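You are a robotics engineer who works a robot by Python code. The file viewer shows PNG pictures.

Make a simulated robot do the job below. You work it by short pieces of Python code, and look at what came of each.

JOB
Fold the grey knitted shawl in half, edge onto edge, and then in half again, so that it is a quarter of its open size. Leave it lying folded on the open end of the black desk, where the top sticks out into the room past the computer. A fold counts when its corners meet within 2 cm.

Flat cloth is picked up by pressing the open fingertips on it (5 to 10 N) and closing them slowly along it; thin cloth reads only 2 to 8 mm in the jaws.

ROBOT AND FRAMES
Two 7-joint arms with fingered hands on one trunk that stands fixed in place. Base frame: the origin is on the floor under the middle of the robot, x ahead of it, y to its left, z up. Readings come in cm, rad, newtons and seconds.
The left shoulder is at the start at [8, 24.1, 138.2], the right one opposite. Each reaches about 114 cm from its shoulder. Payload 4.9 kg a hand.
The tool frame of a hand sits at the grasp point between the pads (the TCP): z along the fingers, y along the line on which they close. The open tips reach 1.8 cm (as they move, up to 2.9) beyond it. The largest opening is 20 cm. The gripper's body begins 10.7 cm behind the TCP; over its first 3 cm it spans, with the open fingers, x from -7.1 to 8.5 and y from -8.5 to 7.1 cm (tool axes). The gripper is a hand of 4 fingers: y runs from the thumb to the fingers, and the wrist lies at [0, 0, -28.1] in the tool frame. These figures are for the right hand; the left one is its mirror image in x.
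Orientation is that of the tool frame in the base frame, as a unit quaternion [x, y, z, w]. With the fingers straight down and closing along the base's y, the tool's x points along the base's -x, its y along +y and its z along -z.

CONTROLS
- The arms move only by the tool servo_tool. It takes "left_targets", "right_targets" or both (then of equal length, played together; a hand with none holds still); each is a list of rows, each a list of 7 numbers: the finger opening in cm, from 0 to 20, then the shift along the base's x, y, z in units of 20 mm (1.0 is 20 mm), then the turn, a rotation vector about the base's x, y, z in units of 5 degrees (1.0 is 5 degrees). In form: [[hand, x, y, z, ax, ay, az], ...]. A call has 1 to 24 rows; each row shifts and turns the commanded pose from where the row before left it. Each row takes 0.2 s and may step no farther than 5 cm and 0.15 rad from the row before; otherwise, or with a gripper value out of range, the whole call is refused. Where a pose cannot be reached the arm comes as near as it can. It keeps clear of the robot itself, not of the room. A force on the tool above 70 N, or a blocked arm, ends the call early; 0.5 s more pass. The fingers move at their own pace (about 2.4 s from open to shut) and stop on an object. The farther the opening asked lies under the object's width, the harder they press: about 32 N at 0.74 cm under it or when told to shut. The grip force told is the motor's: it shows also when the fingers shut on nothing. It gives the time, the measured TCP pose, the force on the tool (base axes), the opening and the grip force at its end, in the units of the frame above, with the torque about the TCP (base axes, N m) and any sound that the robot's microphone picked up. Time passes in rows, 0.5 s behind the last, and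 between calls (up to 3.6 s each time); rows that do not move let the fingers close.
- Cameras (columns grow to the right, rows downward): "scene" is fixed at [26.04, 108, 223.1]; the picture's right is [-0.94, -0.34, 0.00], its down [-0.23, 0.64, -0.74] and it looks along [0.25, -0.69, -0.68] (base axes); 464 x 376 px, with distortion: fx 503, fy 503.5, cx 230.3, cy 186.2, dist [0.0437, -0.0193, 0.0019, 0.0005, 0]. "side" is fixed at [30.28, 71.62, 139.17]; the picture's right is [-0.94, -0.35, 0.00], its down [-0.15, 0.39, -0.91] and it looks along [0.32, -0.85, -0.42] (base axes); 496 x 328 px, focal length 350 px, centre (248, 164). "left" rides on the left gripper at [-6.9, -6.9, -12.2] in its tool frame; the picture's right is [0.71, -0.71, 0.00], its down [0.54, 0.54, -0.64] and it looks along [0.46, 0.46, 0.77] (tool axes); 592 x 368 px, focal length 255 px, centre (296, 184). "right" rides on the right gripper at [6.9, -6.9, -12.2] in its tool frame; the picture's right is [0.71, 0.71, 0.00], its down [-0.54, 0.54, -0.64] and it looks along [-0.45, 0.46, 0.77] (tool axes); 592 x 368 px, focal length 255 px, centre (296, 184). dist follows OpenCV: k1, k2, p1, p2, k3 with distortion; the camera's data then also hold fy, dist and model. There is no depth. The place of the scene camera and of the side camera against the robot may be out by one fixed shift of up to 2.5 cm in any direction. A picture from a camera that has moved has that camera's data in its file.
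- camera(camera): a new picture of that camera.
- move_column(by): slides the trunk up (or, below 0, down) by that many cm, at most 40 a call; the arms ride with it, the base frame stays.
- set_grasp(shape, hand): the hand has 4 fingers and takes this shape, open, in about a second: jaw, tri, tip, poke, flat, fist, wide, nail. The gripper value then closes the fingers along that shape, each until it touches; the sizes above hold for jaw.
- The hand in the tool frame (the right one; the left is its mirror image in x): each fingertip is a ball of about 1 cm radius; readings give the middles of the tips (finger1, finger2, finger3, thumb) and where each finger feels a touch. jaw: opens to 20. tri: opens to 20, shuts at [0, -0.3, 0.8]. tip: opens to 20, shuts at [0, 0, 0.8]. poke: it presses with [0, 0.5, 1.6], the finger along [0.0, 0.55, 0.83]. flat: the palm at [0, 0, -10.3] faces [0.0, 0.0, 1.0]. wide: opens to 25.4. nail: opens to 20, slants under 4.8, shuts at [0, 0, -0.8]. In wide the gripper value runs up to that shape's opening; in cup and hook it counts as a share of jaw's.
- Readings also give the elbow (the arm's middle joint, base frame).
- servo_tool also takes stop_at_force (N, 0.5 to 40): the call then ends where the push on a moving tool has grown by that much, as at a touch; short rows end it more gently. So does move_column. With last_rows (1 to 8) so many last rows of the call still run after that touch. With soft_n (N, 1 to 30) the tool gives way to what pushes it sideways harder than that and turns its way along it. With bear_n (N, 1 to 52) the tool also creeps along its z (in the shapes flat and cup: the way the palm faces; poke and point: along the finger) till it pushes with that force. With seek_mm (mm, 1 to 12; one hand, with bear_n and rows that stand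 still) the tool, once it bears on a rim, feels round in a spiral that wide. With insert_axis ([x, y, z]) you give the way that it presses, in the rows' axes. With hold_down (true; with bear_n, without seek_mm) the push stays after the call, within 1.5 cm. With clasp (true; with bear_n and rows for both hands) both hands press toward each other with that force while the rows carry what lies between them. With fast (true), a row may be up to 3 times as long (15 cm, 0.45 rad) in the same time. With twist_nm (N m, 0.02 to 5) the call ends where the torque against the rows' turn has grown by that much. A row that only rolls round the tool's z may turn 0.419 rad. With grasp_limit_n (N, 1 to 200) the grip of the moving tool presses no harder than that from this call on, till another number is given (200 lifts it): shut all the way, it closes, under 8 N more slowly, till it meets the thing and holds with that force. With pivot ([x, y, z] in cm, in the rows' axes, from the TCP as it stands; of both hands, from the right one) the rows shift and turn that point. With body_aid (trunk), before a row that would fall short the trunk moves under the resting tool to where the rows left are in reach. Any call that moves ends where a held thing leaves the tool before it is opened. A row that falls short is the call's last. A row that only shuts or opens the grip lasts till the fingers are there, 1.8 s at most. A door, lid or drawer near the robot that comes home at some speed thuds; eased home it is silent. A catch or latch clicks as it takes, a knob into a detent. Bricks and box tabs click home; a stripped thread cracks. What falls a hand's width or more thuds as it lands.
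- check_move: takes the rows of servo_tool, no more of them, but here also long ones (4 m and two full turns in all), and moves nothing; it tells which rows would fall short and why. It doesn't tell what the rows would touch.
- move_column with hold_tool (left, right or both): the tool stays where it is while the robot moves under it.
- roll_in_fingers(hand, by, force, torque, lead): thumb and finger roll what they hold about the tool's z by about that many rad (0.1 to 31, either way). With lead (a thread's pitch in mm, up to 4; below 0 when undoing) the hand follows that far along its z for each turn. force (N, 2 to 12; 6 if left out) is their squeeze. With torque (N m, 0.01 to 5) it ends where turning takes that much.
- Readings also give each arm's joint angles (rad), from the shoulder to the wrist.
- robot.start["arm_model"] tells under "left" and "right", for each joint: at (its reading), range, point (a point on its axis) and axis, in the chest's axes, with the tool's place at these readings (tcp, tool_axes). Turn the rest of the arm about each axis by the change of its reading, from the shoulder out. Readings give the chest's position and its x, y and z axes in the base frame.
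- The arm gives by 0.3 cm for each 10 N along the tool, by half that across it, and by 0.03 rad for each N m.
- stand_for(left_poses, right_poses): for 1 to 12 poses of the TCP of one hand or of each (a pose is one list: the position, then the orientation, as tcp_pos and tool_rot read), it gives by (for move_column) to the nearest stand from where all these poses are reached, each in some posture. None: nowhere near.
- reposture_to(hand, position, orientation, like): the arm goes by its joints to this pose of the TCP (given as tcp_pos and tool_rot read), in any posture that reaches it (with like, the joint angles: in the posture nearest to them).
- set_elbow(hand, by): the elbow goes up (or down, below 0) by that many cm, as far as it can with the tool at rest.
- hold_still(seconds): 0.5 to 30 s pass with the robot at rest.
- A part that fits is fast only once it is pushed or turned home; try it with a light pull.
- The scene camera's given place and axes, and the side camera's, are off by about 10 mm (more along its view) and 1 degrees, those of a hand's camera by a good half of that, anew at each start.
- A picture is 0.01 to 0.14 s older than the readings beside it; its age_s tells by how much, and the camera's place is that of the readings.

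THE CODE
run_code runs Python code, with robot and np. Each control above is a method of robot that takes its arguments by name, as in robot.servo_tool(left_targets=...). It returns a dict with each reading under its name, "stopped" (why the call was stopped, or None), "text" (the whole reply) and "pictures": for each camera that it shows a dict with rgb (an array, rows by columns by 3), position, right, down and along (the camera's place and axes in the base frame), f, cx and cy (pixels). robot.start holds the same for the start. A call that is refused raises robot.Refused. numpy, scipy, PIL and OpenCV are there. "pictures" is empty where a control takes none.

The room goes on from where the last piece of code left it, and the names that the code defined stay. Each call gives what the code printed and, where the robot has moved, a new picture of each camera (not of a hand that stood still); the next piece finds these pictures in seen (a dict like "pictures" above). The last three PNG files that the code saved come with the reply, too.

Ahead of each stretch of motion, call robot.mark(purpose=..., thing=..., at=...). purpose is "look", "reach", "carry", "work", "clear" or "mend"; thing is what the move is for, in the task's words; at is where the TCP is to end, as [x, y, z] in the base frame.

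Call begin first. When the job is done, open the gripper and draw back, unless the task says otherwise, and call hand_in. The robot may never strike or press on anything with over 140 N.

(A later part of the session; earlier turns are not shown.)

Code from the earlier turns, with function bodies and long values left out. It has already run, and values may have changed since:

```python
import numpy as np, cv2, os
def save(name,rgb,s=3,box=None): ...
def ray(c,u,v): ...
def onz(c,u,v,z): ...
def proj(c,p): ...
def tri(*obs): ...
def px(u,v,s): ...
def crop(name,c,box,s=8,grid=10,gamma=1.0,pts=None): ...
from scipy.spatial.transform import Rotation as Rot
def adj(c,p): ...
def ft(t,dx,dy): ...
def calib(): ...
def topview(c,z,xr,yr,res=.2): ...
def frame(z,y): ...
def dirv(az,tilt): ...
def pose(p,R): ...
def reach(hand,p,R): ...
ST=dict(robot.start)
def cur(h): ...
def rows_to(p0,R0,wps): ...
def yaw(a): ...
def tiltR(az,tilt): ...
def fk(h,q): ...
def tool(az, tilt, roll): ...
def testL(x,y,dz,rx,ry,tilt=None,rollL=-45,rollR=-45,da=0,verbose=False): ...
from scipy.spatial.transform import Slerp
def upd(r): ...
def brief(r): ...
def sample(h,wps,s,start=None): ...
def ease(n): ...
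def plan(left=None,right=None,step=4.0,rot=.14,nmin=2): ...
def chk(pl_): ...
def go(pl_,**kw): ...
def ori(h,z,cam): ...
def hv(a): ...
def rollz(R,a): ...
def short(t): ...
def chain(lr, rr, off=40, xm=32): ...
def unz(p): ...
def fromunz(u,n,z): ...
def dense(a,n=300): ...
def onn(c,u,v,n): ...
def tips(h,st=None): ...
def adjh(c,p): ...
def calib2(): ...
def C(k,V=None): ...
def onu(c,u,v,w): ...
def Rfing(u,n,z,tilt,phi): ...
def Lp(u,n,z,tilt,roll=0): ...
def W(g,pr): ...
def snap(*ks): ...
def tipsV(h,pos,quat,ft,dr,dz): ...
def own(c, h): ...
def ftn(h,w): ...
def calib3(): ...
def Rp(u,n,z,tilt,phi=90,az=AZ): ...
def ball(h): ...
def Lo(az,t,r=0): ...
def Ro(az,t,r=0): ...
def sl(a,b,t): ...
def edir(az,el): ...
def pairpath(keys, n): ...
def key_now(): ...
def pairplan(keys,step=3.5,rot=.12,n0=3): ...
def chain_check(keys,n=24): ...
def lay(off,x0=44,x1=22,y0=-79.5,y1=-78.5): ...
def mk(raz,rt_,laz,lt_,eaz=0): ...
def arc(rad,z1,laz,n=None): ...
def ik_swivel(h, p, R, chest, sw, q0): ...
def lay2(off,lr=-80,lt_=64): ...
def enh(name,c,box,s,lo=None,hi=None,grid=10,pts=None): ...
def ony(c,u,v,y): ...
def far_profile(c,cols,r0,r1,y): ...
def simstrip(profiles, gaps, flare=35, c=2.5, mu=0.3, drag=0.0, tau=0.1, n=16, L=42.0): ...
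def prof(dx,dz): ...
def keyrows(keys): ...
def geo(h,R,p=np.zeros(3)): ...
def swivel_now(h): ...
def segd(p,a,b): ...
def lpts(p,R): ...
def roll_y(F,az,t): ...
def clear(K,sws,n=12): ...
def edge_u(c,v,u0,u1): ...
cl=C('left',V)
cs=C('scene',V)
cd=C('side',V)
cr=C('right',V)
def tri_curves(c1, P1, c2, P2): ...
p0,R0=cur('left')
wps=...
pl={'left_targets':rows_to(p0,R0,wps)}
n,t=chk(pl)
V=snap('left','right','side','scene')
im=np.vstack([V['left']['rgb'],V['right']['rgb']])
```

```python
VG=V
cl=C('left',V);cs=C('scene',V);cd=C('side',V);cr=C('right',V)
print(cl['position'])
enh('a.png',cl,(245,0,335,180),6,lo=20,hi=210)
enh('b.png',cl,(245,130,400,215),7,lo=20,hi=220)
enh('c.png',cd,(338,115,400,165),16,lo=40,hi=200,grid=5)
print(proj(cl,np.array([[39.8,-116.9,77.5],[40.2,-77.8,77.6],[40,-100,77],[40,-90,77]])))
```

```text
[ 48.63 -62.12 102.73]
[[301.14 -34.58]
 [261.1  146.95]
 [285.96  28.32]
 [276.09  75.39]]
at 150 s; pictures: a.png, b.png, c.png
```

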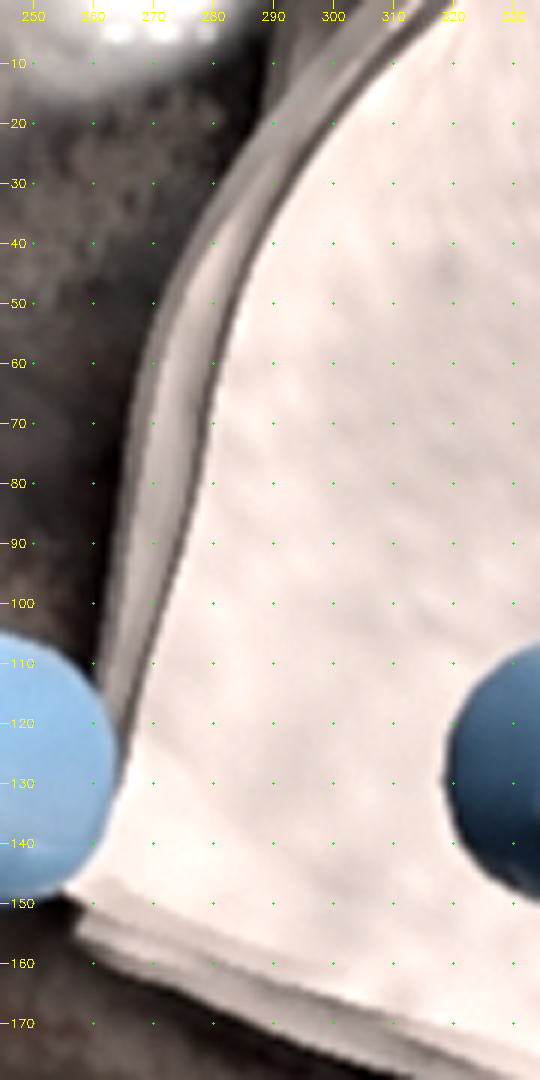

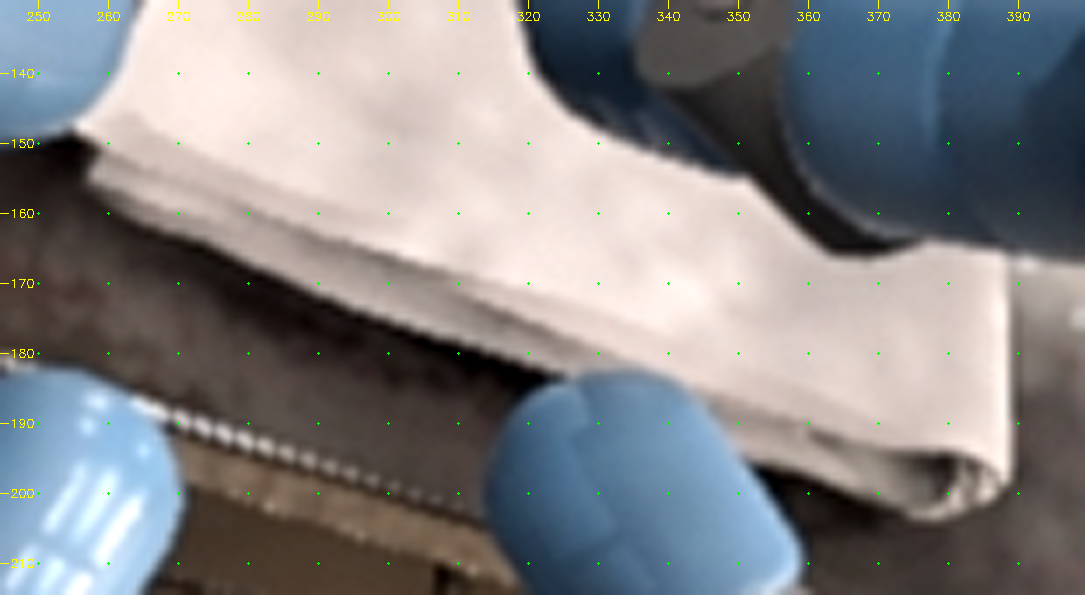

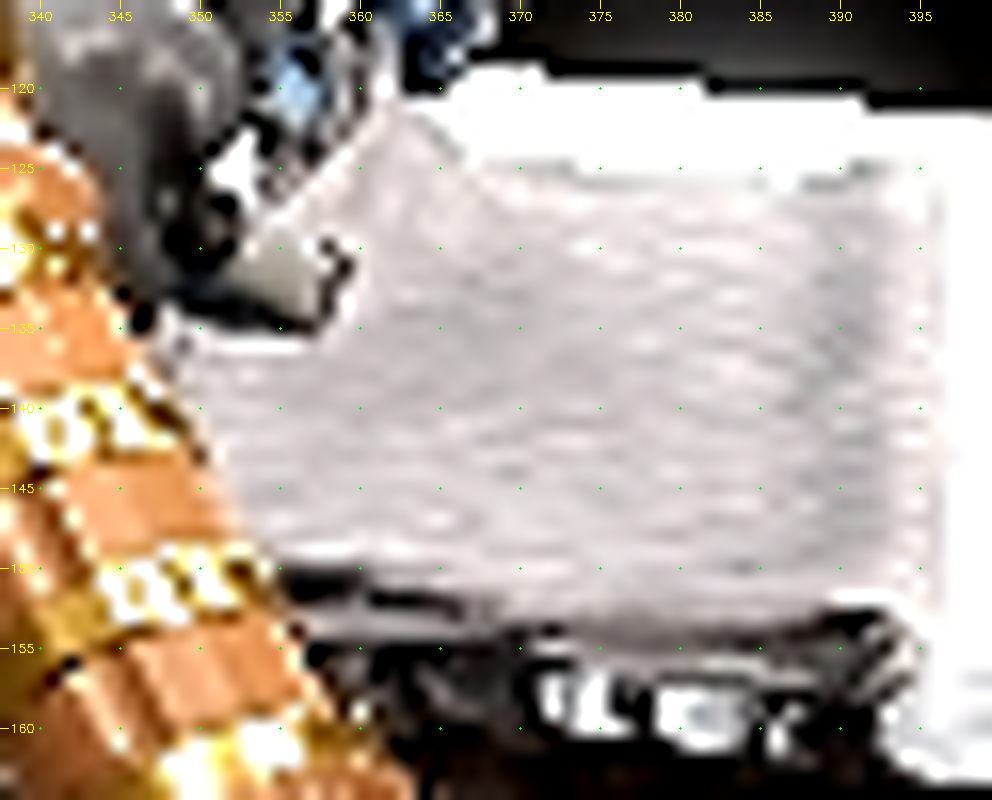

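```python
print('upper ridge end',[onz(cl,254,146.5,z).round(1).tolist() for z in (78.5,79.3)],'lower',[onz(cl,257,155,z).round(1).tolist() for z in (76.8,77.5)])
print('L3 top edge',[onz(cl,u,v,78.4).round(1).tolist() for u,v in ((263,110),(266.5,85),(269.5,65),(274,48))])
print('L4 top edge',[onz(cl,u,v,79.2).round(1).tolist() for u,v in ((266,128),(271,105),(278,82),(281,62),(286,45))])
print('hem',onz(cl,289,5,77.3))
enh('b.png',cr,(240,110,450,368),4.2,lo=30,hi=200,grid=20)
print(tips('right'))
```

```text
upper ridge end [[41.3, -76.9, 78.5], [41.6, -76.4, 79.3]] lower [[40.2, -77.0, 76.8], [40.4, -76.6, 77.5]]
L3 top edge [[41.2, -82.3, 78.4], [41.4, -86.2, 78.4], [41.6, -89.6, 78.4], [41.6, -92.9, 78.4]]
L4 top edge [[40.6, -79.4, 79.2], [40.6, -82.8, 79.2], [40.3, -86.8, 79.2], [40.5, -90.2, 79.2], [40.2, -93.7, 79.2]]
hem [  40.4  -105.03   77.3 ]
[[  35.21 -113.13   81.81]
 [  37.01 -112.79   80.64]
 [  37.56 -113.65   80.87]
 [  36.24 -114.11   82.25]]
at 150 s; pictures: b.png
```

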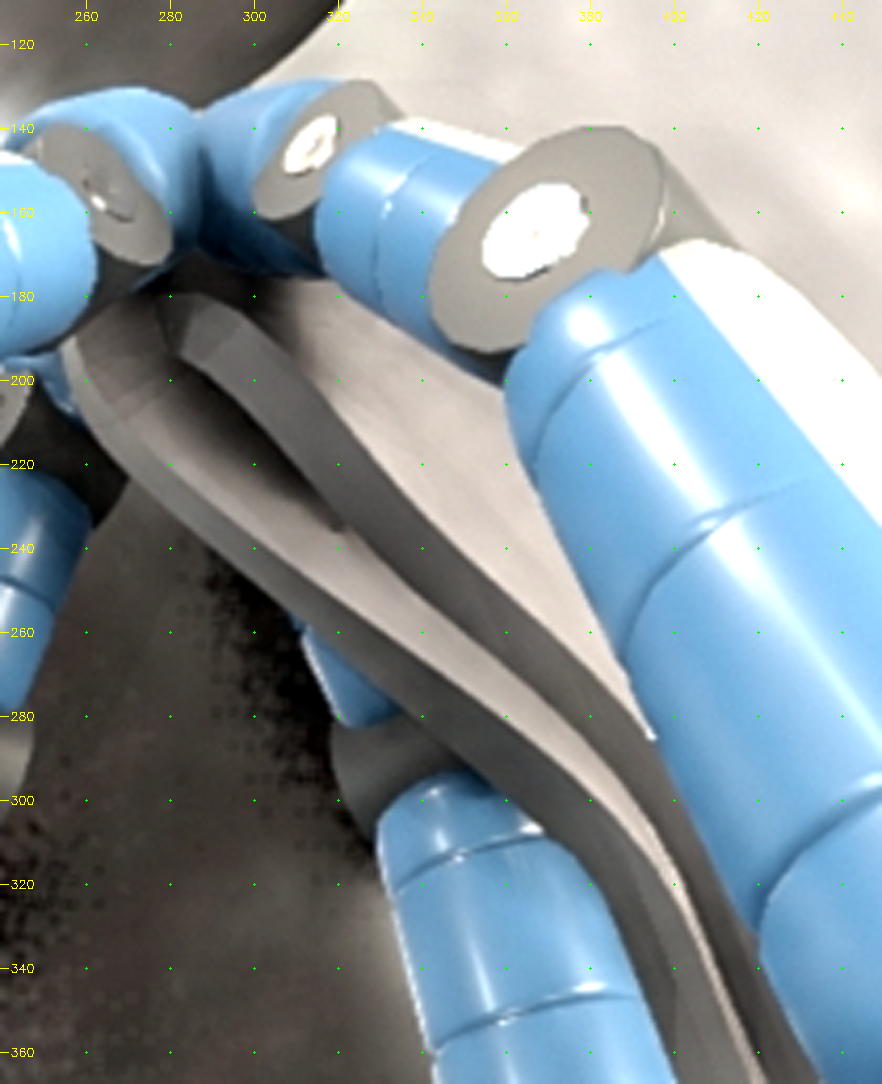

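```python
chest=np.array(ST['chest position'])
def camat(h,p,R):
    c0=C(h,V);p0,R0=cur(h);D=R*R0.inv();c=dict(c0)
    c['position']=p+D.apply(np.array(c0['position'])-p0)
    for k in('right','down','along'):c[k]=D.apply(np.array(c0[k]))
    return c
corner=np.array([39.8,-116.6,76.5])
q0=np.array(ST['right_joint angles'])
for p,az,t,ro in [((56,-113,86),-95,70,-125),((56,-113,86),-100,75,-125),((58,-112,86),-95,80,-125),((55,-115,86),-90,75,-130),((54,-112,86),-105,70,-120),((56,-114,85.5),-90,85,-135),((52,-116,86),-95,75,-130)]:
    p=np.array(p,float);R=Ro(az,t,ro);c=camat('right',p,R);d=corner-c['position']
    q,e,pts=ik_swivel('right',p,R,chest,-65,q0)
    low=min(min((p+R.apply([a*7.5,b*7.5,-4.6]))[2]-1.3,(p+R.apply([a*4.5,b*4.5,.8]))[2]-1) for a,b in((1,0),(0,1),(-1,0),(0,-1)))
    print(p,az,t,ro,'cam',c['position'].round(1),'elev',np.degrees(np.arctan2(-d[2],-d[0])).round(0),'dist',np.linalg.norm(d).round(0),'px',proj(c,np.array([corner,corner+[0,8,0]])).round(0).tolist(),'q',q.round(2),round(e,2),'low',round(low,1),'body low',round((p+R.apply([0,0,-13]))[2]-8,1))
```

```text
[  56. -113.   86.] -95 70 -125 cam [  61.8 -105.7   97.1] elev 43.0 dist 32.0 px [[365.0, 235.0], [366.0, 309.0]] q [ 1.3   1.71 -1.99  0.94  0.65 -1.17 -2.85] 0.0 low 79.3 body low 82.4
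[  56. -113.   86.] -100 75 -125 cam [  62.6 -105.3   96.4] elev 41.0 dist 32.0 px [[359.0, 231.0], [368.0, 303.0]] q [ 1.23  1.67 -2.01  0.85  0.57 -1.25 -2.79] 0.0 low 78.8 body low 81.4
[  58. -112.   86.] -95 80 -125 cam [  63.9 -102.9   95.6] elev 38.0 dist 34.0 px [[370.0, 247.0], [382.0, 319.0]] q [ 1.26  1.66 -2.01  0.94  0.43 -1.23 -2.72] 0.0 low 78.2 body low 80.3
[  55. -115.   86.] -90 75 -130 cam [  60.8 -106.2   96. ] elev 43.0 dist 30.0 px [[344.0, 272.0], [340.0, 358.0]] q [ 1.36  1.7  -2.    1.    0.5  -1.08 -2.88] 0.0 low 78.7 body low 81.4
[  54. -112.   86.] -105 70 -120 cam [  60.2 -105.8   97.5] elev 46.0 dist 31.0 px [[356.0, 198.0], [368.0, 268.0]] q [ 1.23  1.69 -2.    0.84  0.69 -1.31 -2.74] 0.0 low 79.5 body low 82.4
[  56.  -114.    85.5] -90 85 -135 cam [  62.4 -103.5   93.3] elev 37.0 dist 31.0 px [[337.0, 283.0], [343.0, 370.0]] q [ 1.34  1.64 -2.03  1.01  0.26 -1.17 -2.81] 0.0 low 77.1 body low 78.6
[  52. -116.   86.] -95 75 -130 cam [  58.5 -107.7   96. ] elev 46.0 dist 28.0 px [[325.0, 262.0], [322.0, 351.0]] q [ 1.36  1.69 -2.    0.97  0.52 -1.14 -2.87] 0.0 low 78.7 body low 81.4
at 150 s; pictures: none, as the robot has not moved
```

```python
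res=[]
for x in (52,55,58):
  for y in (-110,-113,-116):
    for az in (-95,-100,-105,-110):
      for t in (60,70,80):
        for ro in (-110,-120,-130,-140):
          p=np.array([x,y,86.]);R=Ro(az,t,ro);w=p-28.1*R.as_matrix()[:,2]
          if np.linalg.norm(w-(chest+[7.28,-23.8,0]))>84:continue
          c=camat('right',p,R);d=corner-c['position'];uv=proj(c,np.array([corner,corner+[0,6,0]]))
          if abs(uv[0,0]-296)<25 and abs(uv[1,0]-296)<40 and 120<uv[0,1]<290:res.append((np.degrees(np.arctan2(-d[2],-d[0])).round(0),x,y,az,t,ro,uv.round(0).tolist()))
res.sort();
for r_ in res[:25]:
    q,e,pts=ik_swivel('right',np.array([r_[1],r_[2],86.]),Ro(*r_[3:6]),chest,-65,q0);print(r_,q.round(2))
```

```text
(np.float64(35.0), 55, -110, -110, 80, -140, [[307.0, 200.0], [313.0, 246.0]]) [ 1.14  1.63 -2.02  0.77  0.52 -1.44 -2.99]
(np.float64(36.0), 55, -116, -100, 80, -140, [[315.0, 268.0], [317.0, 328.0]]) [ 1.2   1.62 -2.02  0.72  0.46 -1.18 -3.03]
(np.float64(36.0), 55, -113, -105, 80, -140, [[312.0, 233.0], [316.0, 284.0]]) [ 1.18  1.62 -2.02  0.76  0.49 -1.32 -3.01]
(np.float64(36.0), 55, -113, -100, 80, -140, [[314.0, 244.0], [316.0, 296.0]]) [ 1.25  1.65 -2.02  0.9   0.45 -1.28 -2.98]
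(np.float64(36.0), 55, -110, -105, 80, -140, [[310.0, 211.0], [314.0, 257.0]]) [ 1.22  1.65 -2.01  0.92  0.49 -1.42 -2.96]
(np.float64(36.0), 55, -110, -100, 80, -140, [[314.0, 221.0], [315.0, 268.0]]) [ 1.29  1.68 -2.01  1.04  0.45 -1.37 -2.94]
(np.float64(37.0), 55, -116, -95, 80, -140, [[315.0, 280.0], [314.0, 343.0]]) [ 1.28  1.64 -2.02  0.86  0.42 -1.14 -3.  ]
(np.float64(37.0), 55, -113, -95, 80, -140, [[316.0, 255.0], [315.0, 309.0]]) [ 1.32  1.67 -2.01  1.01  0.42 -1.23 -2.96]
(np.float64(37.0), 55, -110, -95, 80, -140, [[316.0, 232.0], [315.0, 280.0]]) [ 1.35  1.69 -2.01  1.13  0.41 -1.32 -2.93]
(np.float64(38.0), 52, -113, -110, 80, -140, [[294.0, 217.0], [299.0, 270.0]]) [ 1.18  1.62 -2.02  0.75  0.51 -1.39 -3.  ]
(np.float64(38.0), 52, -110, -110, 80, -140, [[292.0, 194.0], [297.0, 242.0]]) [ 1.23  1.65 -2.02  0.91  0.51 -1.48 -2.95]
(np.float64(38.0), 55, -110, -110, 70, -140, [[321.0, 186.0], [321.0, 232.0]]) [ 1.15  1.68 -2.    0.75  0.72 -1.4  -3.08]
(np.float64(39.0), 52, -116, -105, 80, -140, [[298.0, 252.0], [300.0, 313.0]]) [ 1.21  1.62 -2.02  0.72  0.48 -1.25 -3.02]
(np.float64(39.0), 52, -113, -105, 80, -140, [[296.0, 226.0], [299.0, 280.0]]) [ 1.27  1.65 -2.02  0.9   0.47 -1.36 -2.97]
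(np.float64(39.0), 52, -110, -105, 80, -140, [[295.0, 203.0], [298.0, 252.0]]) [ 1.3   1.68 -2.01  1.04  0.47 -1.45 -2.93]
(np.float64(39.0), 55, -116, -100, 70, -140, [[321.0, 254.0], [315.0, 311.0]]) [ 1.2   1.66 -2.    0.68  0.7  -1.13 -3.18]
(np.float64(40.0), 52, -116, -100, 80, -140, [[298.0, 262.0], [298.0, 325.0]]) [ 1.29  1.65 -2.02  0.87  0.44 -1.22 -2.99]
(np.float64(40.0), 52, -113, -100, 80, -140, [[298.0, 236.0], [298.0, 291.0]]) [ 1.33  1.67 -2.01  1.02  0.44 -1.31 -2.95]
(np.float64(40.0), 52, -110, -100, 80, -140, [[299.0, 213.0], [298.0, 262.0]]) [ 1.36  1.7  -2.01  1.14  0.44 -1.39 -2.92]
(np.float64(40.0), 55, -116, -95, 70, -140, [[320.0, 266.0], [311.0, 324.0]]) [ 1.28  1.69 -2.    0.82  0.67 -1.09 -3.16]
(np.float64(41.0), 52, -116, -95, 80, -140, [[298.0, 272.0], [294.0, 337.0]]) [ 1.36  1.67 -2.01  0.98  0.4  -1.17 -2.98]
(np.float64(41.0), 52, -113, -95, 80, -140, [[300.0, 245.0], [296.0, 302.0]]) [ 1.4   1.69 -2.01  1.11  0.4  -1.25 -2.94]
(np.float64(41.0), 52, -110, -95, 80, -140, [[301.0, 222.0], [298.0, 272.0]]) [ 1.42  1.71 -2.    1.23  0.4  -1.33 -2.91]
(np.float64(42.0), 52, -116, -105, 70, -140, [[305.0, 237.0], [301.0, 295.0]]) [ 1.21  1.66 -2.    0.69  0.7  -1.21 -3.15]
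(np.float64(42.0), 52, -113, -110, 70, -140, [[305.0, 203.0], [305.0, 255.0]]) [ 1.19  1.67 -2.    0.72  0.71 -1.34 -3.1 ]
at 150 s; pictures: none, as the robot has not moved
```

```python
pr,Rr=cur('right');pl_,Rl=cur('left')
Rend=Ro(-102,78,-133);pend=np.array([53,-113,87.5])
S=Slerp([0,1],Rot.concatenate([Rr,Rend]))
RW=[(4.6,pr,Rr)]*6+[(4.6,pr+[0.8,-.1,0],Rr),(4.6,pr+[2.1,-.3,0],Rr),(4.6,pr+[3.6,-.5,0.1],Rr),(4.6,pr+[5.2,-.6,0.5],Rr)]
pm=pr+[5.2,-.6,0.5];m=12
for i in range(1,m+1):
    s_=i/m;e=1-(1-s_)**1.6;rr=np.clip(ease(m)[i-1],0,1)
    RW.append((4.6+5.4*min(1,max(0,(s_-.15)*1.6)),pm+(pend-pm)*e,S(rr)))
Lend=Lo(-103,68,-20);lend=np.array([46,-50,98.]);SL=Slerp([0,1],Rot.concatenate([Rl,Lend]));E=ease(10)
LW=[(5.2+3*e,pl_+(lend-pl_)*e,SL(e)) for e in E];LW+=[LW[-1]]*(len(RW)-len(LW))
pp={'left_targets':rows_to(pl_,Rl,LW),'right_targets':rows_to(pr,Rr,RW)}
a=np.array(pp['right_targets']+pp['left_targets']);print(len(RW),np.linalg.norm(a[:,1:4],axis=1).max()*2,np.radians(np.linalg.norm(a[:,4:],axis=1).max()*5))
print([round(min(min((p+R.apply([a_*7.3,b*7.3,-4.6]))[2]-1.3,(p+R.apply([a_*(g/2+1),b*(g/2+1),.8]))[2]-1) for a_,b in((1,0),(0,1),(-1,0),(0,-1))),1) for g,p,R in RW[5:]])
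n,t=chk(pp);print(n,t)
```

```text
22 2.6192708312620185 0.13911670450964994
[np.float64(78.1), np.float64(78.1), np.float64(78.1), np.float64(78.2), np.float64(78.6), np.float64(79.3), np.float64(79.9), np.float64(80.4), np.float64(80.9), np.float64(81.1), np.float64(80.9), np.float64(80.6), np.float64(80.3), np.float64(80.1), np.float64(80.0), np.float64(80.0), np.float64(80.0)]
22 every row is in reach
left fingertips at the last pose, as now bent (base frame): [[48.9, -52.0, 99.1], [47.6, -49.9, 94.7], [42.8, -49.4, 96.3], [44.0, -51.6, 100.7]]
right fingertips at the last pose, as now bent (base frame): [[52.9, -114.1, 88.4], [52.0, -113.4, 86.5], [52.8, -113.8, 85.8], [53.9, -114.2, 87.4]]
at 153 s; pictures: scene, side
```

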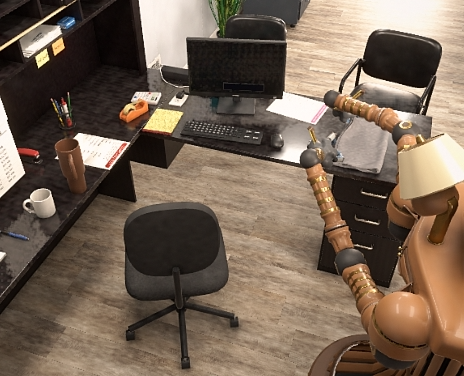

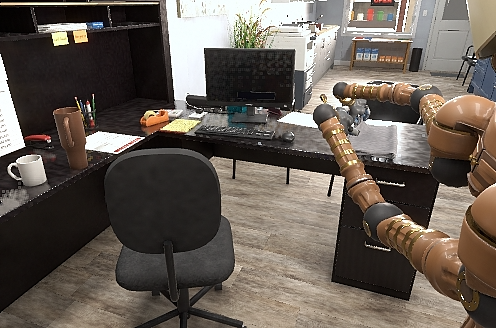

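```python
robot.mark(purpose='clear',thing='grey knitted shawl',at=[53,-113,87.5])
r=go(pp)
V=snap('left','right','side','scene')
enh('a.png',C('scene',V),(320,95,400,180),11,grid=5)
im=np.vstack([V['left']['rgb'],V['right']['rgb']]);save('c.png',im,1.8)
```

```text
stopped: None t 158.4
left [46.02, -50.08, 97.93] F [-0.2, -0.2, 0.2] w 8.18 grip 0.0 q [-1.094, 1.002, 0.368, 1.609, 0.632, -1.749, 2.07] elb [27.4, -10.71, 77.5]
right [52.96, -113.12, 87.44] F [0.1, 0.1, -0.2] w 9.82 grip 0.1 q [1.253, 1.806, -2.218, 0.976, 0.702, -1.262, -2.787] elb [25.03, -65.23, 106.6]
left joints allow a turn about the tool's z of: [5.411, -1.396] | right joints allow a turn about the tool's z of: [6.283, -0.175] | trunk travel left (down, up): [-1.0, 83.0] | chest position: [0.42, -0.46, 98.48]
at 158 s; pictures: scene, right, left, side, a.png, c.png
```

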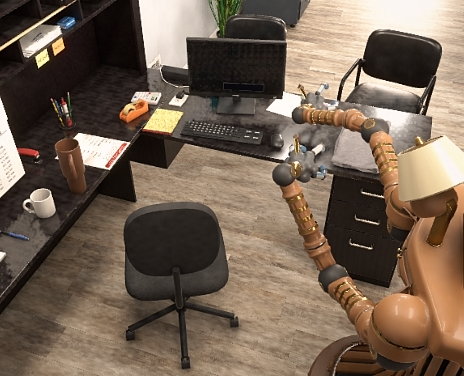

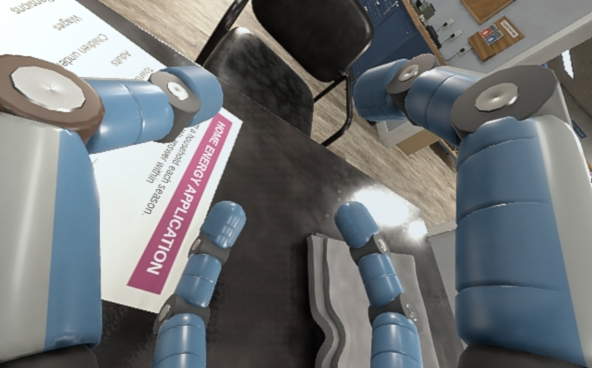

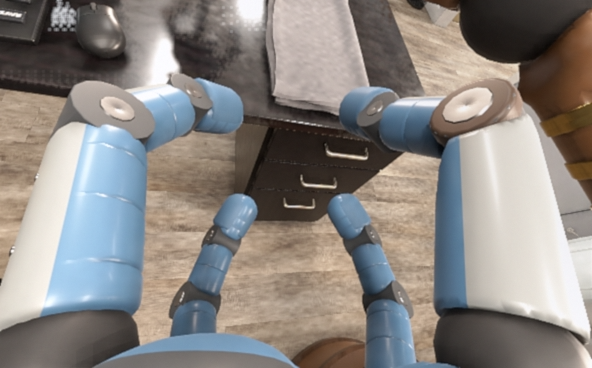

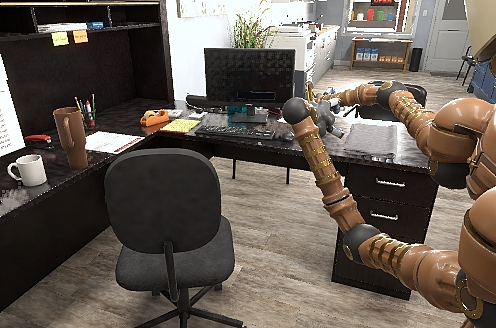

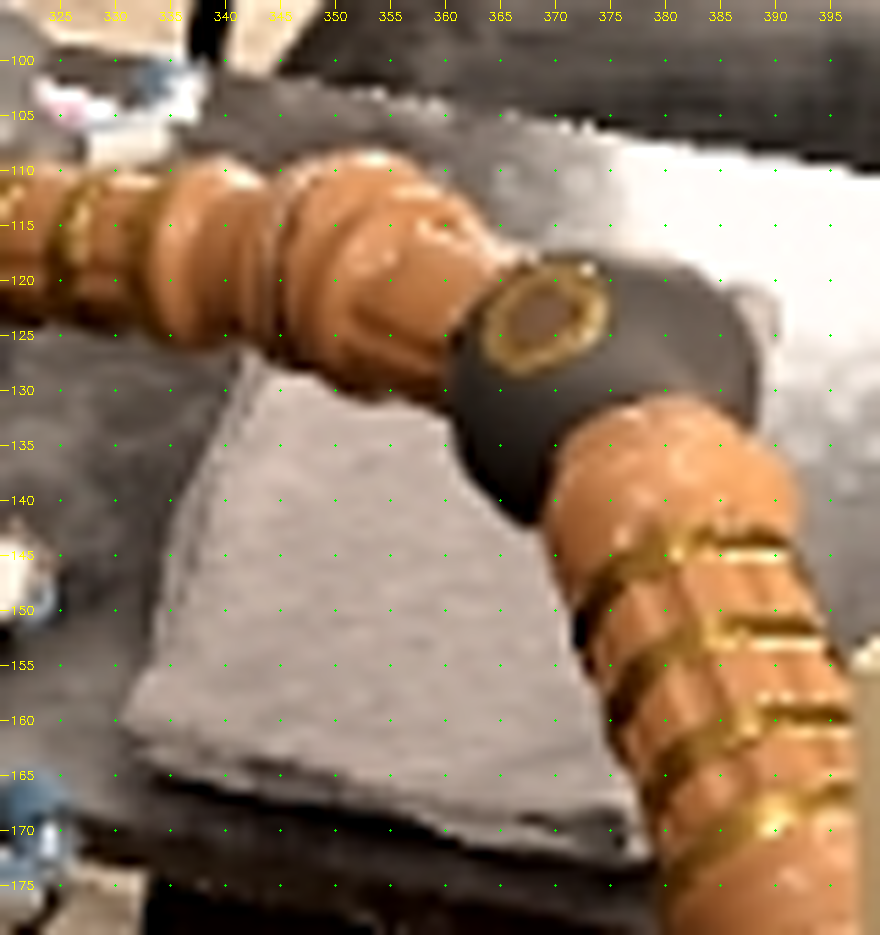

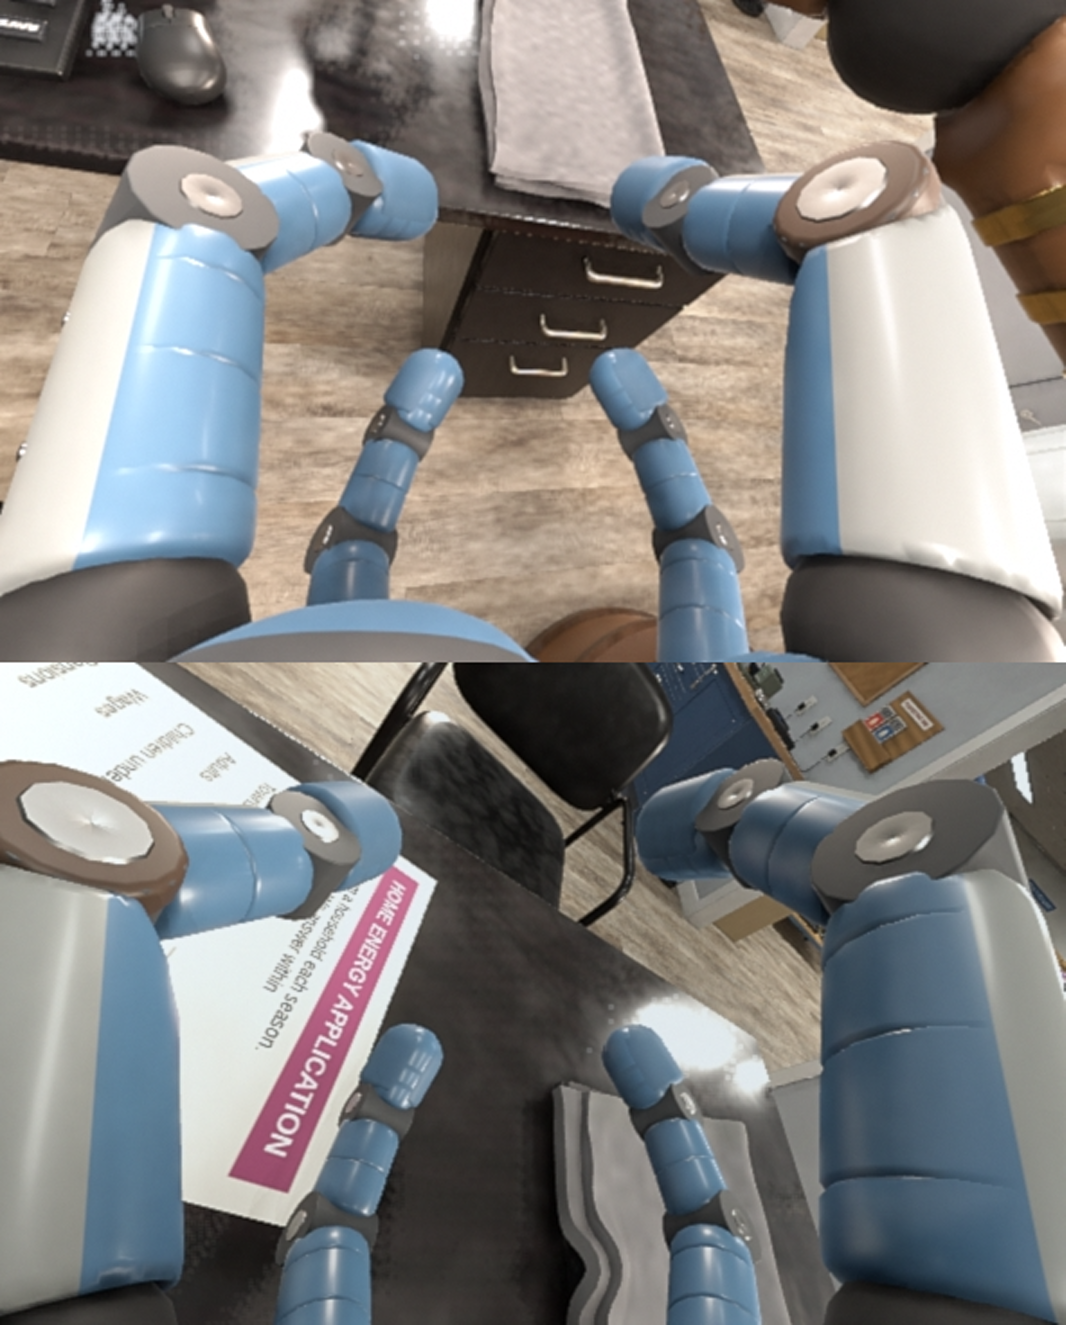

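```python
VH=V
cl=C('left',V);cs=C('scene',V);cd=C('side',V);cr=C('right',V)
print(cr['position'],proj(cr,np.array([[39.8,-116.9,77.5],[39.8,-116.9,76.7],[39.8,-116.9,75.9]])))
enh('a.png',cr,(292,218,352,278),18,lo=10,hi=150,grid=5)
enh('b.png',cr,(290,220,440,368),7,lo=10,hi=160,grid=10)
enh('c.png',cd,(338,115,410,165),15,lo=40,hi=200,grid=5)
```

```text
[  60.87 -105.06   96.49] [[315.39 227.88]
 [310.57 229.89]
 [305.9  231.83]]
at 158 s; pictures: a.png, b.png, c.png
```

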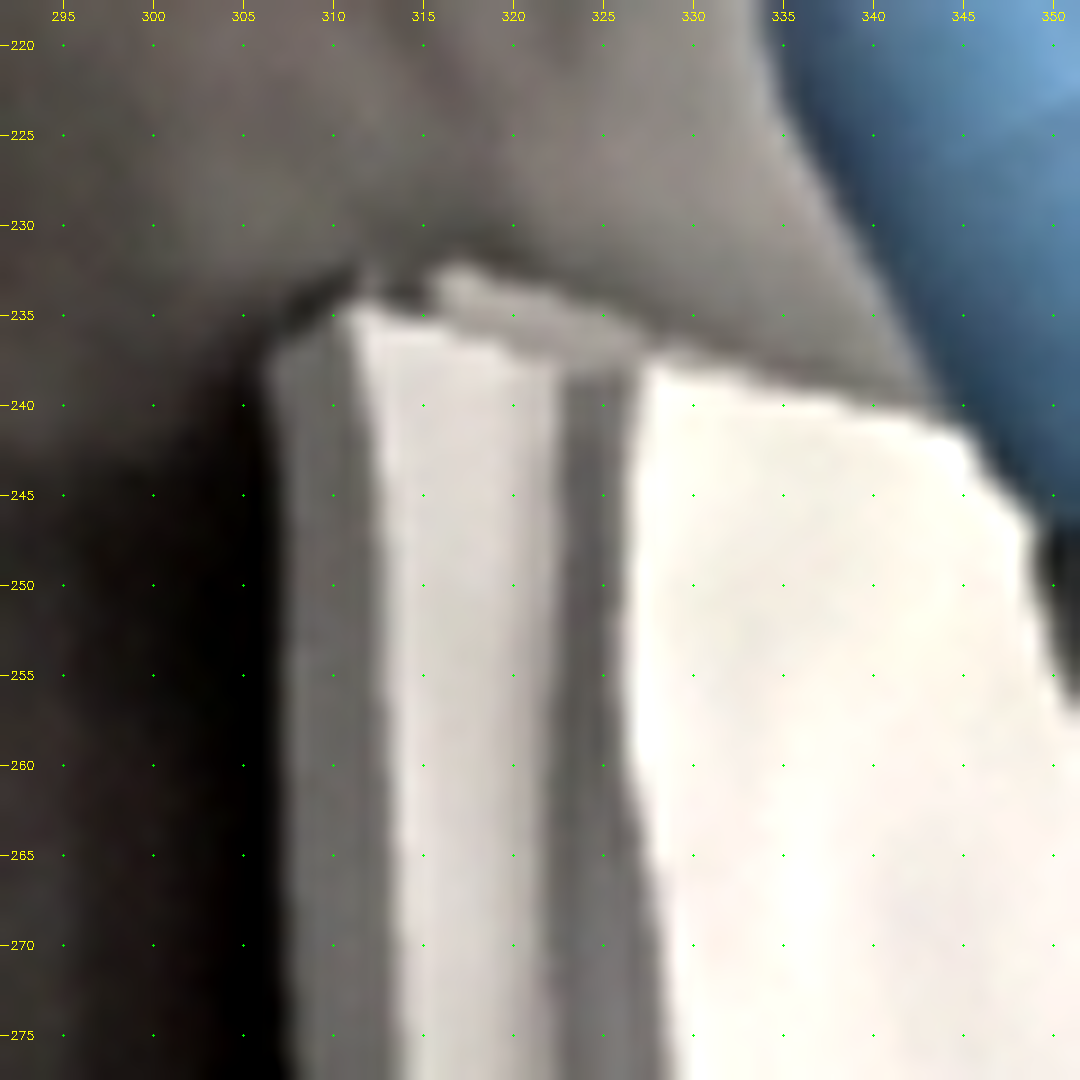

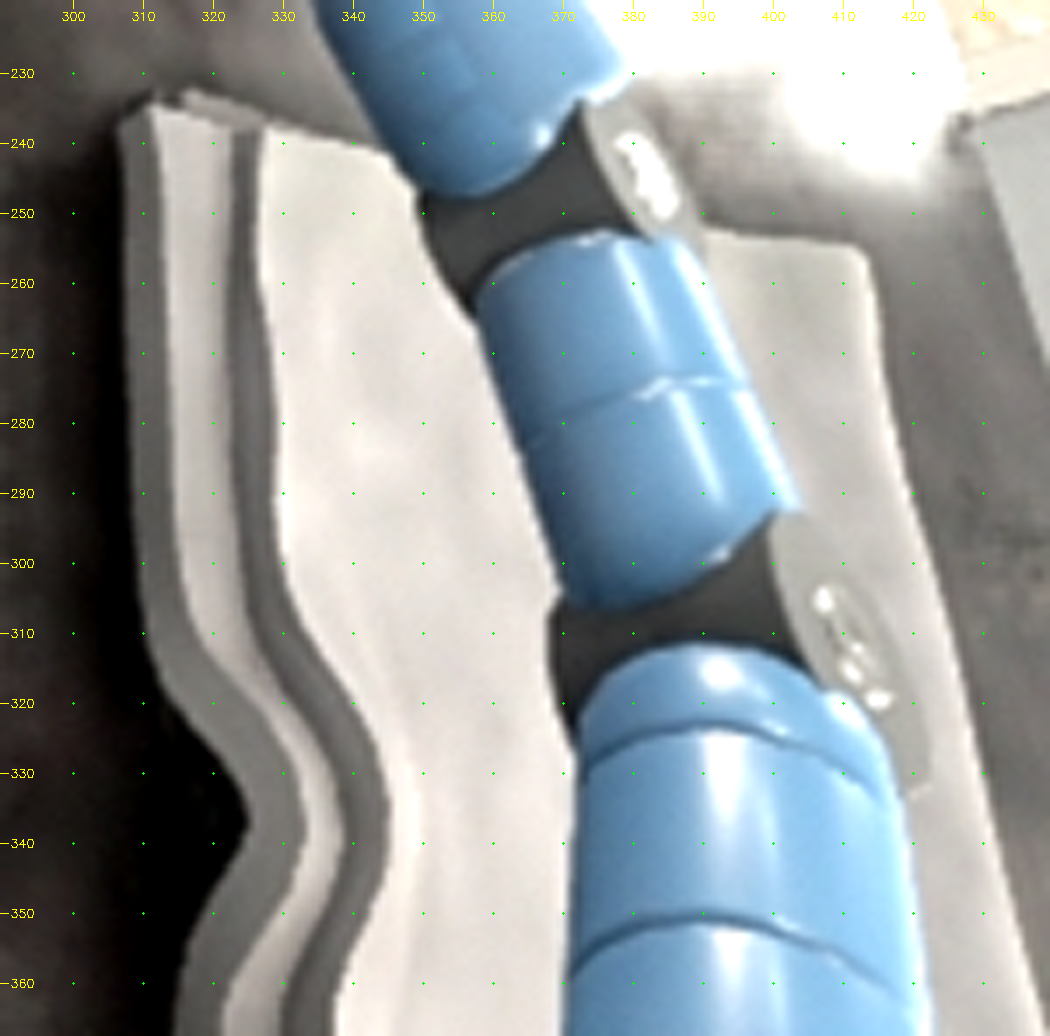

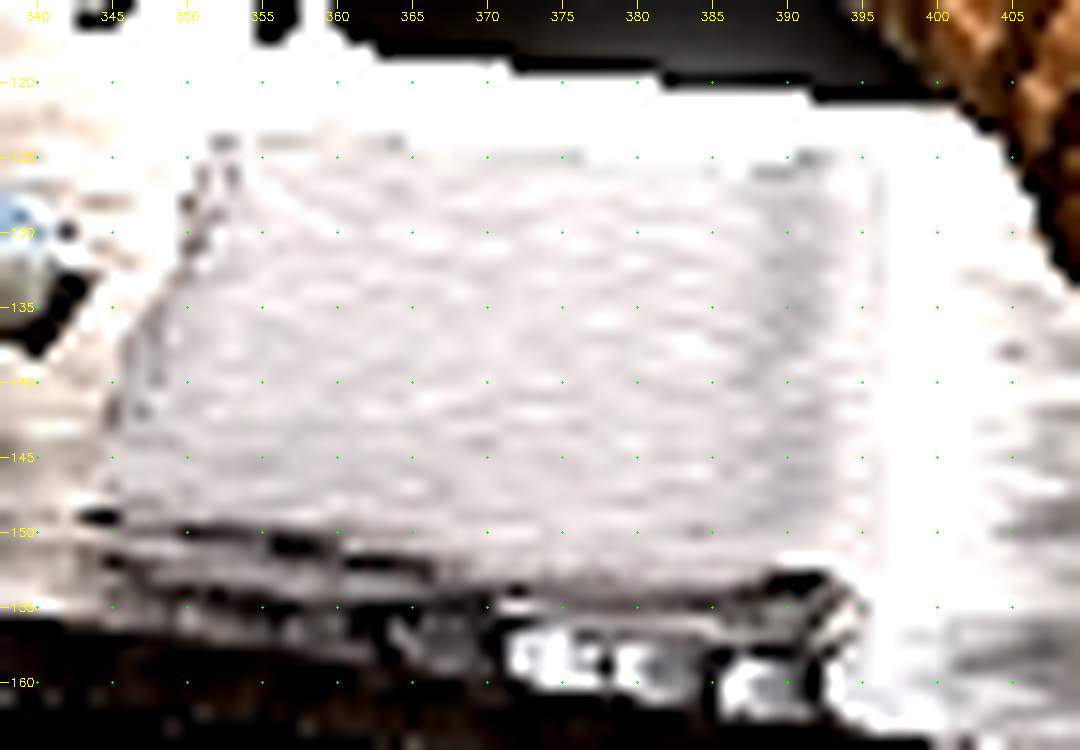

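```python
for nm,uv,zs in (('L2 top',(316,231.8),(77.2,77.5)),('L1 top?',(311.5,232.3),(76.5,76.8)),('L3 top',(310.5,234.4),(77.7,78.0,78.3)),('L3 bot',(306,237.5),(77,77.3,77.6)),('L4 bot',(322.5,238.3),(77.8,78.1,78.4)),('L4 top',(327,237.5),(78.5,78.8,79.1))):
    print(nm,[onz(cr,*uv,z).round(2).tolist() for z in zs])
print('side L3',tri((cr,310.5,234.4),(cd,351.8,124)),'L4',tri((cr,327,237.5),(cd,354,123.8)))
def onx(c,u,v,x):
    a=np.array(c['position']);b=onz(c,u,v,0);return a+(b-a)*(x-a[0])/(b[0]-a[0])
print('wave',[onx(cr,u,v,39.9).round(1).tolist() for u,v in ((329,290),(333,308),(345,336),(337,362))])
print('crease far',onz(cr,413,256,79),onz(cr,435,360,79))
enh('a.png',cl,(255,0,380,125),8,lo=20,hi=220,grid=10)
crop('b.png',cr,(298,224,332,250),30,grid=5,gamma=.55)
```

```text
L2 top [[39.41, -116.6, 77.2], [39.74, -116.42, 77.5]]
L1 top? [[39.45, -116.74, 76.5], [39.77, -116.57, 76.8]]
L3 top [[40.92, -115.74, 77.7], [41.24, -115.57, 78.0], [41.56, -115.4, 78.3]]
L3 bot [[40.95, -115.57, 77.0], [41.26, -115.41, 77.3], [41.57, -115.25, 77.6]]
L4 bot [[39.02, -115.71, 77.8], [39.37, -115.54, 78.1], [39.72, -115.37, 78.4]]
L4 top [[39.03, -115.6, 78.5], [39.4, -115.42, 78.8], [39.76, -115.25, 79.1]]
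side L3 (array([  40.7, -115.9,   77.4]), [0.06, 0.06]) L4 (array([  39.3, -115.5,   78.1]), [0.48, 0.48])
wave [[39.9, -109.8, 78.9], [39.9, -108.1, 79.2], [39.9, -105.8, 80.2], [39.9, -103.9, 79.1]]
crease far [  17.82 -117.36   79.  ] [  19.76 -103.22   79.  ]
at 158 s; pictures: a.png, b.png
```

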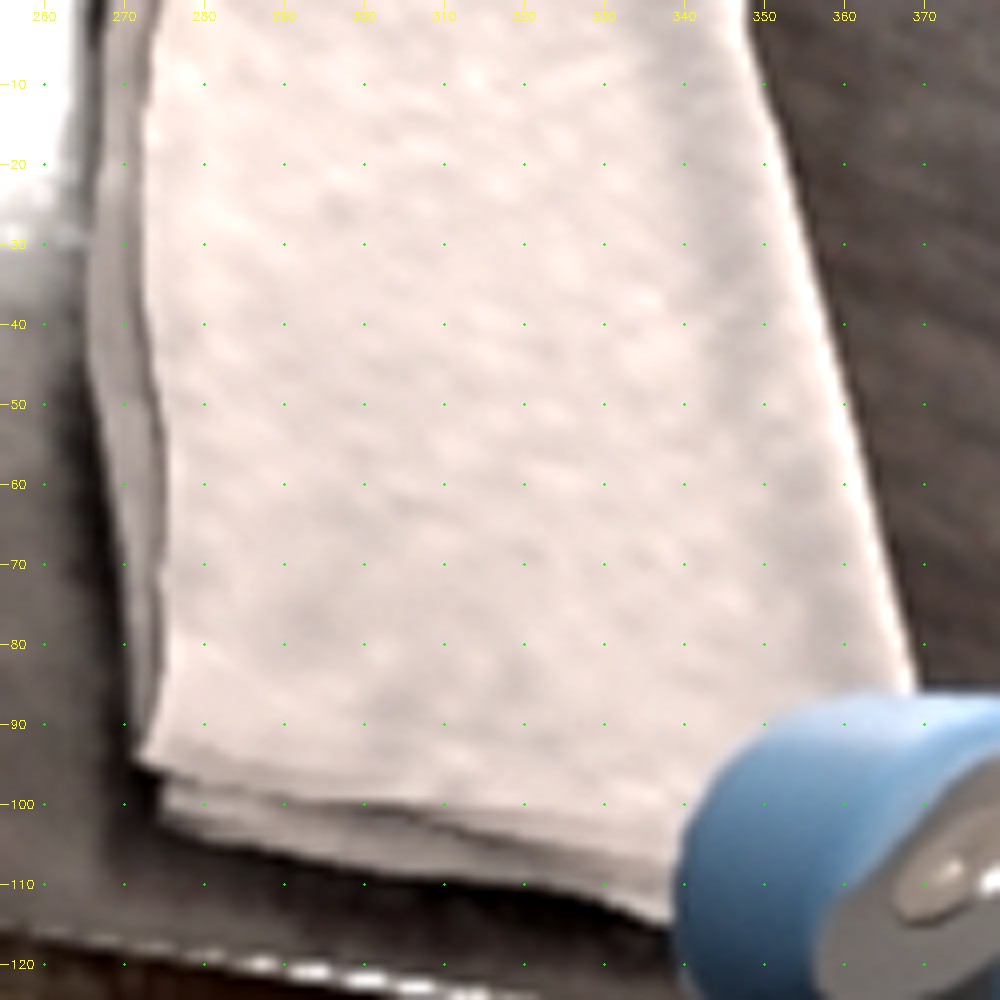

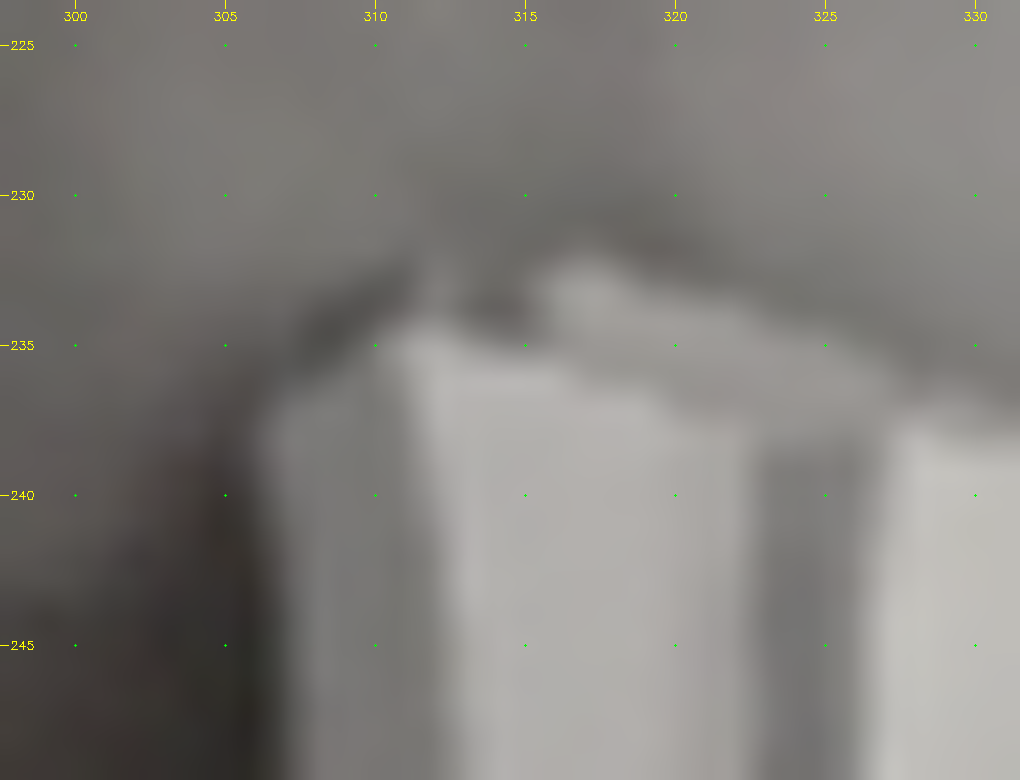

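```python
corner=np.array([40.2,-116,77.7]);q0=np.array(ST['right_joint angles']);chest=np.array(ST['chest position'])
for p,az,t,ro in [((41,-113,88),-105,55,-90),((41,-115,88),-105,50,-90),((41,-116,88),-100,50,-90),((40,-116,88),-100,45,-90),((40,-117,87),-95,45,-90),((40,-118,87),-95,40,-90),((39,-118,87),-95,40,-80)]:
    p=np.array(p,float);R=Ro(az,t,ro);c=camat('right',p,R);d=corner-c['position']
    q,e,pts=ik_swivel('right',p,R,chest,-60,q0)
    low=min(min((p+R.apply([a*8,b*8,-4.6]))[2]-1.3,(p+R.apply([a*6,b*6,.8]))[2]-1) for a,b in((1,0),(0,1),(-1,0),(0,-1)))
    print(p,az,t,ro,'cam',c['position'].round(1),'dist',np.linalg.norm(d).round(0),'px',proj(c,np.array([corner,corner+[0,10,0]])).round(0).tolist(),'q',q.round(2),round(e,2),'low',round(low,1))
```

```text
[  41. -113.   88.] -105 55 -90 cam [  41.7 -109.1  101.9] dist 25.0 px [[289.0, 177.0], [318.0, 280.0]] q [ 1.52  1.89 -2.    1.11  1.06 -1.23 -2.33] 0.0 low 83.1
[  41. -115.   88.] -105 50 -90 cam [  41.4 -112.3  102.2] dist 25.0 px [[294.0, 187.0], [323.0, 291.0]] q [ 1.47  1.87 -2.02  0.94  1.2  -1.18 -2.48] 0.0 low 83.2
[  41. -116.   88.] -100 50 -90 cam [  41.2 -113.3  102.2] dist 25.0 px [[297.0, 197.0], [317.0, 306.0]] q [ 1.5   1.88 -2.01  0.97  1.21 -1.11 -2.55] 0.0 low 83.2
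[  40. -116.   88.] -100 45 -90 cam [  39.9 -114.5  102.4] dist 25.0 px [[287.0, 190.0], [305.0, 294.0]] q [ 1.5   1.89 -2.02  0.9   1.35 -1.11 -2.66] 0.0 low 83.4
[  40. -117.   87.] -95 45 -90 cam [  39.8 -115.5  101.4] dist 24.0 px [[288.0, 200.0], [297.0, 311.0]] q [ 1.53  1.88 -2.02  0.91  1.36 -1.03 -2.74] 0.0 low 82.4
[  40. -118.   87.] -95 40 -90 cam [  39.7 -117.8  101.5] dist 24.0 px [[289.0, 202.0], [298.0, 308.0]] q [ 1.45  1.85 -2.04  0.7   1.53 -1.06 -2.93] 0.0 low 82.7
[  39. -118.   87.] -95 40 -80 cam [  37.1 -117.5  101.3] dist 24.0 px [[292.0, 203.0], [316.0, 308.0]] q [ 1.48  1.86 -2.04  0.74  1.53 -1.06 -2.75] 0.0 low 82.2
at 158 s; pictures: none, as the robot has not moved
```

```python
pl=plan(right=[(10,np.array([47,-114,89.5]),Ro(-101,63,-110)),(10,np.array([41,-115.5,88.]),Ro(-100,50,-88))],step=3,rot=.14)
n,t=chk(pl);print(n,short(t))
robot.mark(purpose='look',thing='grey knitted shawl',at=[41,-115.5,88])
if t.startswith('every row'): r=go(pl)
V=snap('right','side','scene')
VI=V;crH=cr;cr=C('right',V);print(cr['position'],proj(cr,np.array([[39.7,-116.5,77.4]])))
save('c.png',cr['rgb'],1.8)
enh('a.png',cr,(260,160,330,230),15,lo=20,hi=200,grid=5)
```

```text
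9 every row is in reach
stopped: None t 160.6
left [46.02, -50.08, 97.94] F [0.3, -1.1, -0.1] w 8.18 grip 0.1 q [-1.094, 0.993, 0.37, 1.613, 0.635, -1.745, 2.065] elb [27.55, -10.4, 77.95]
right [41.06, -115.43, 88.05] F [-0.1, -0.2, 0.1] w 9.82 grip 0.0 q [1.557, 1.829, -1.855, 1.019, 1.084, -1.189, -2.519] elb [12.7, -67.88, 109.26]
right joints allow a turn about the tool's z of: [6.283, -0.524] | trunk travel left (down, up): [-1.0, 83.0] | chest position: [0.3, -0.54, 99.01]
[  40.96 -112.76  102.32] [303.97 186.52]
at 161 s; pictures: scene, right, side, c.png, a.png
```

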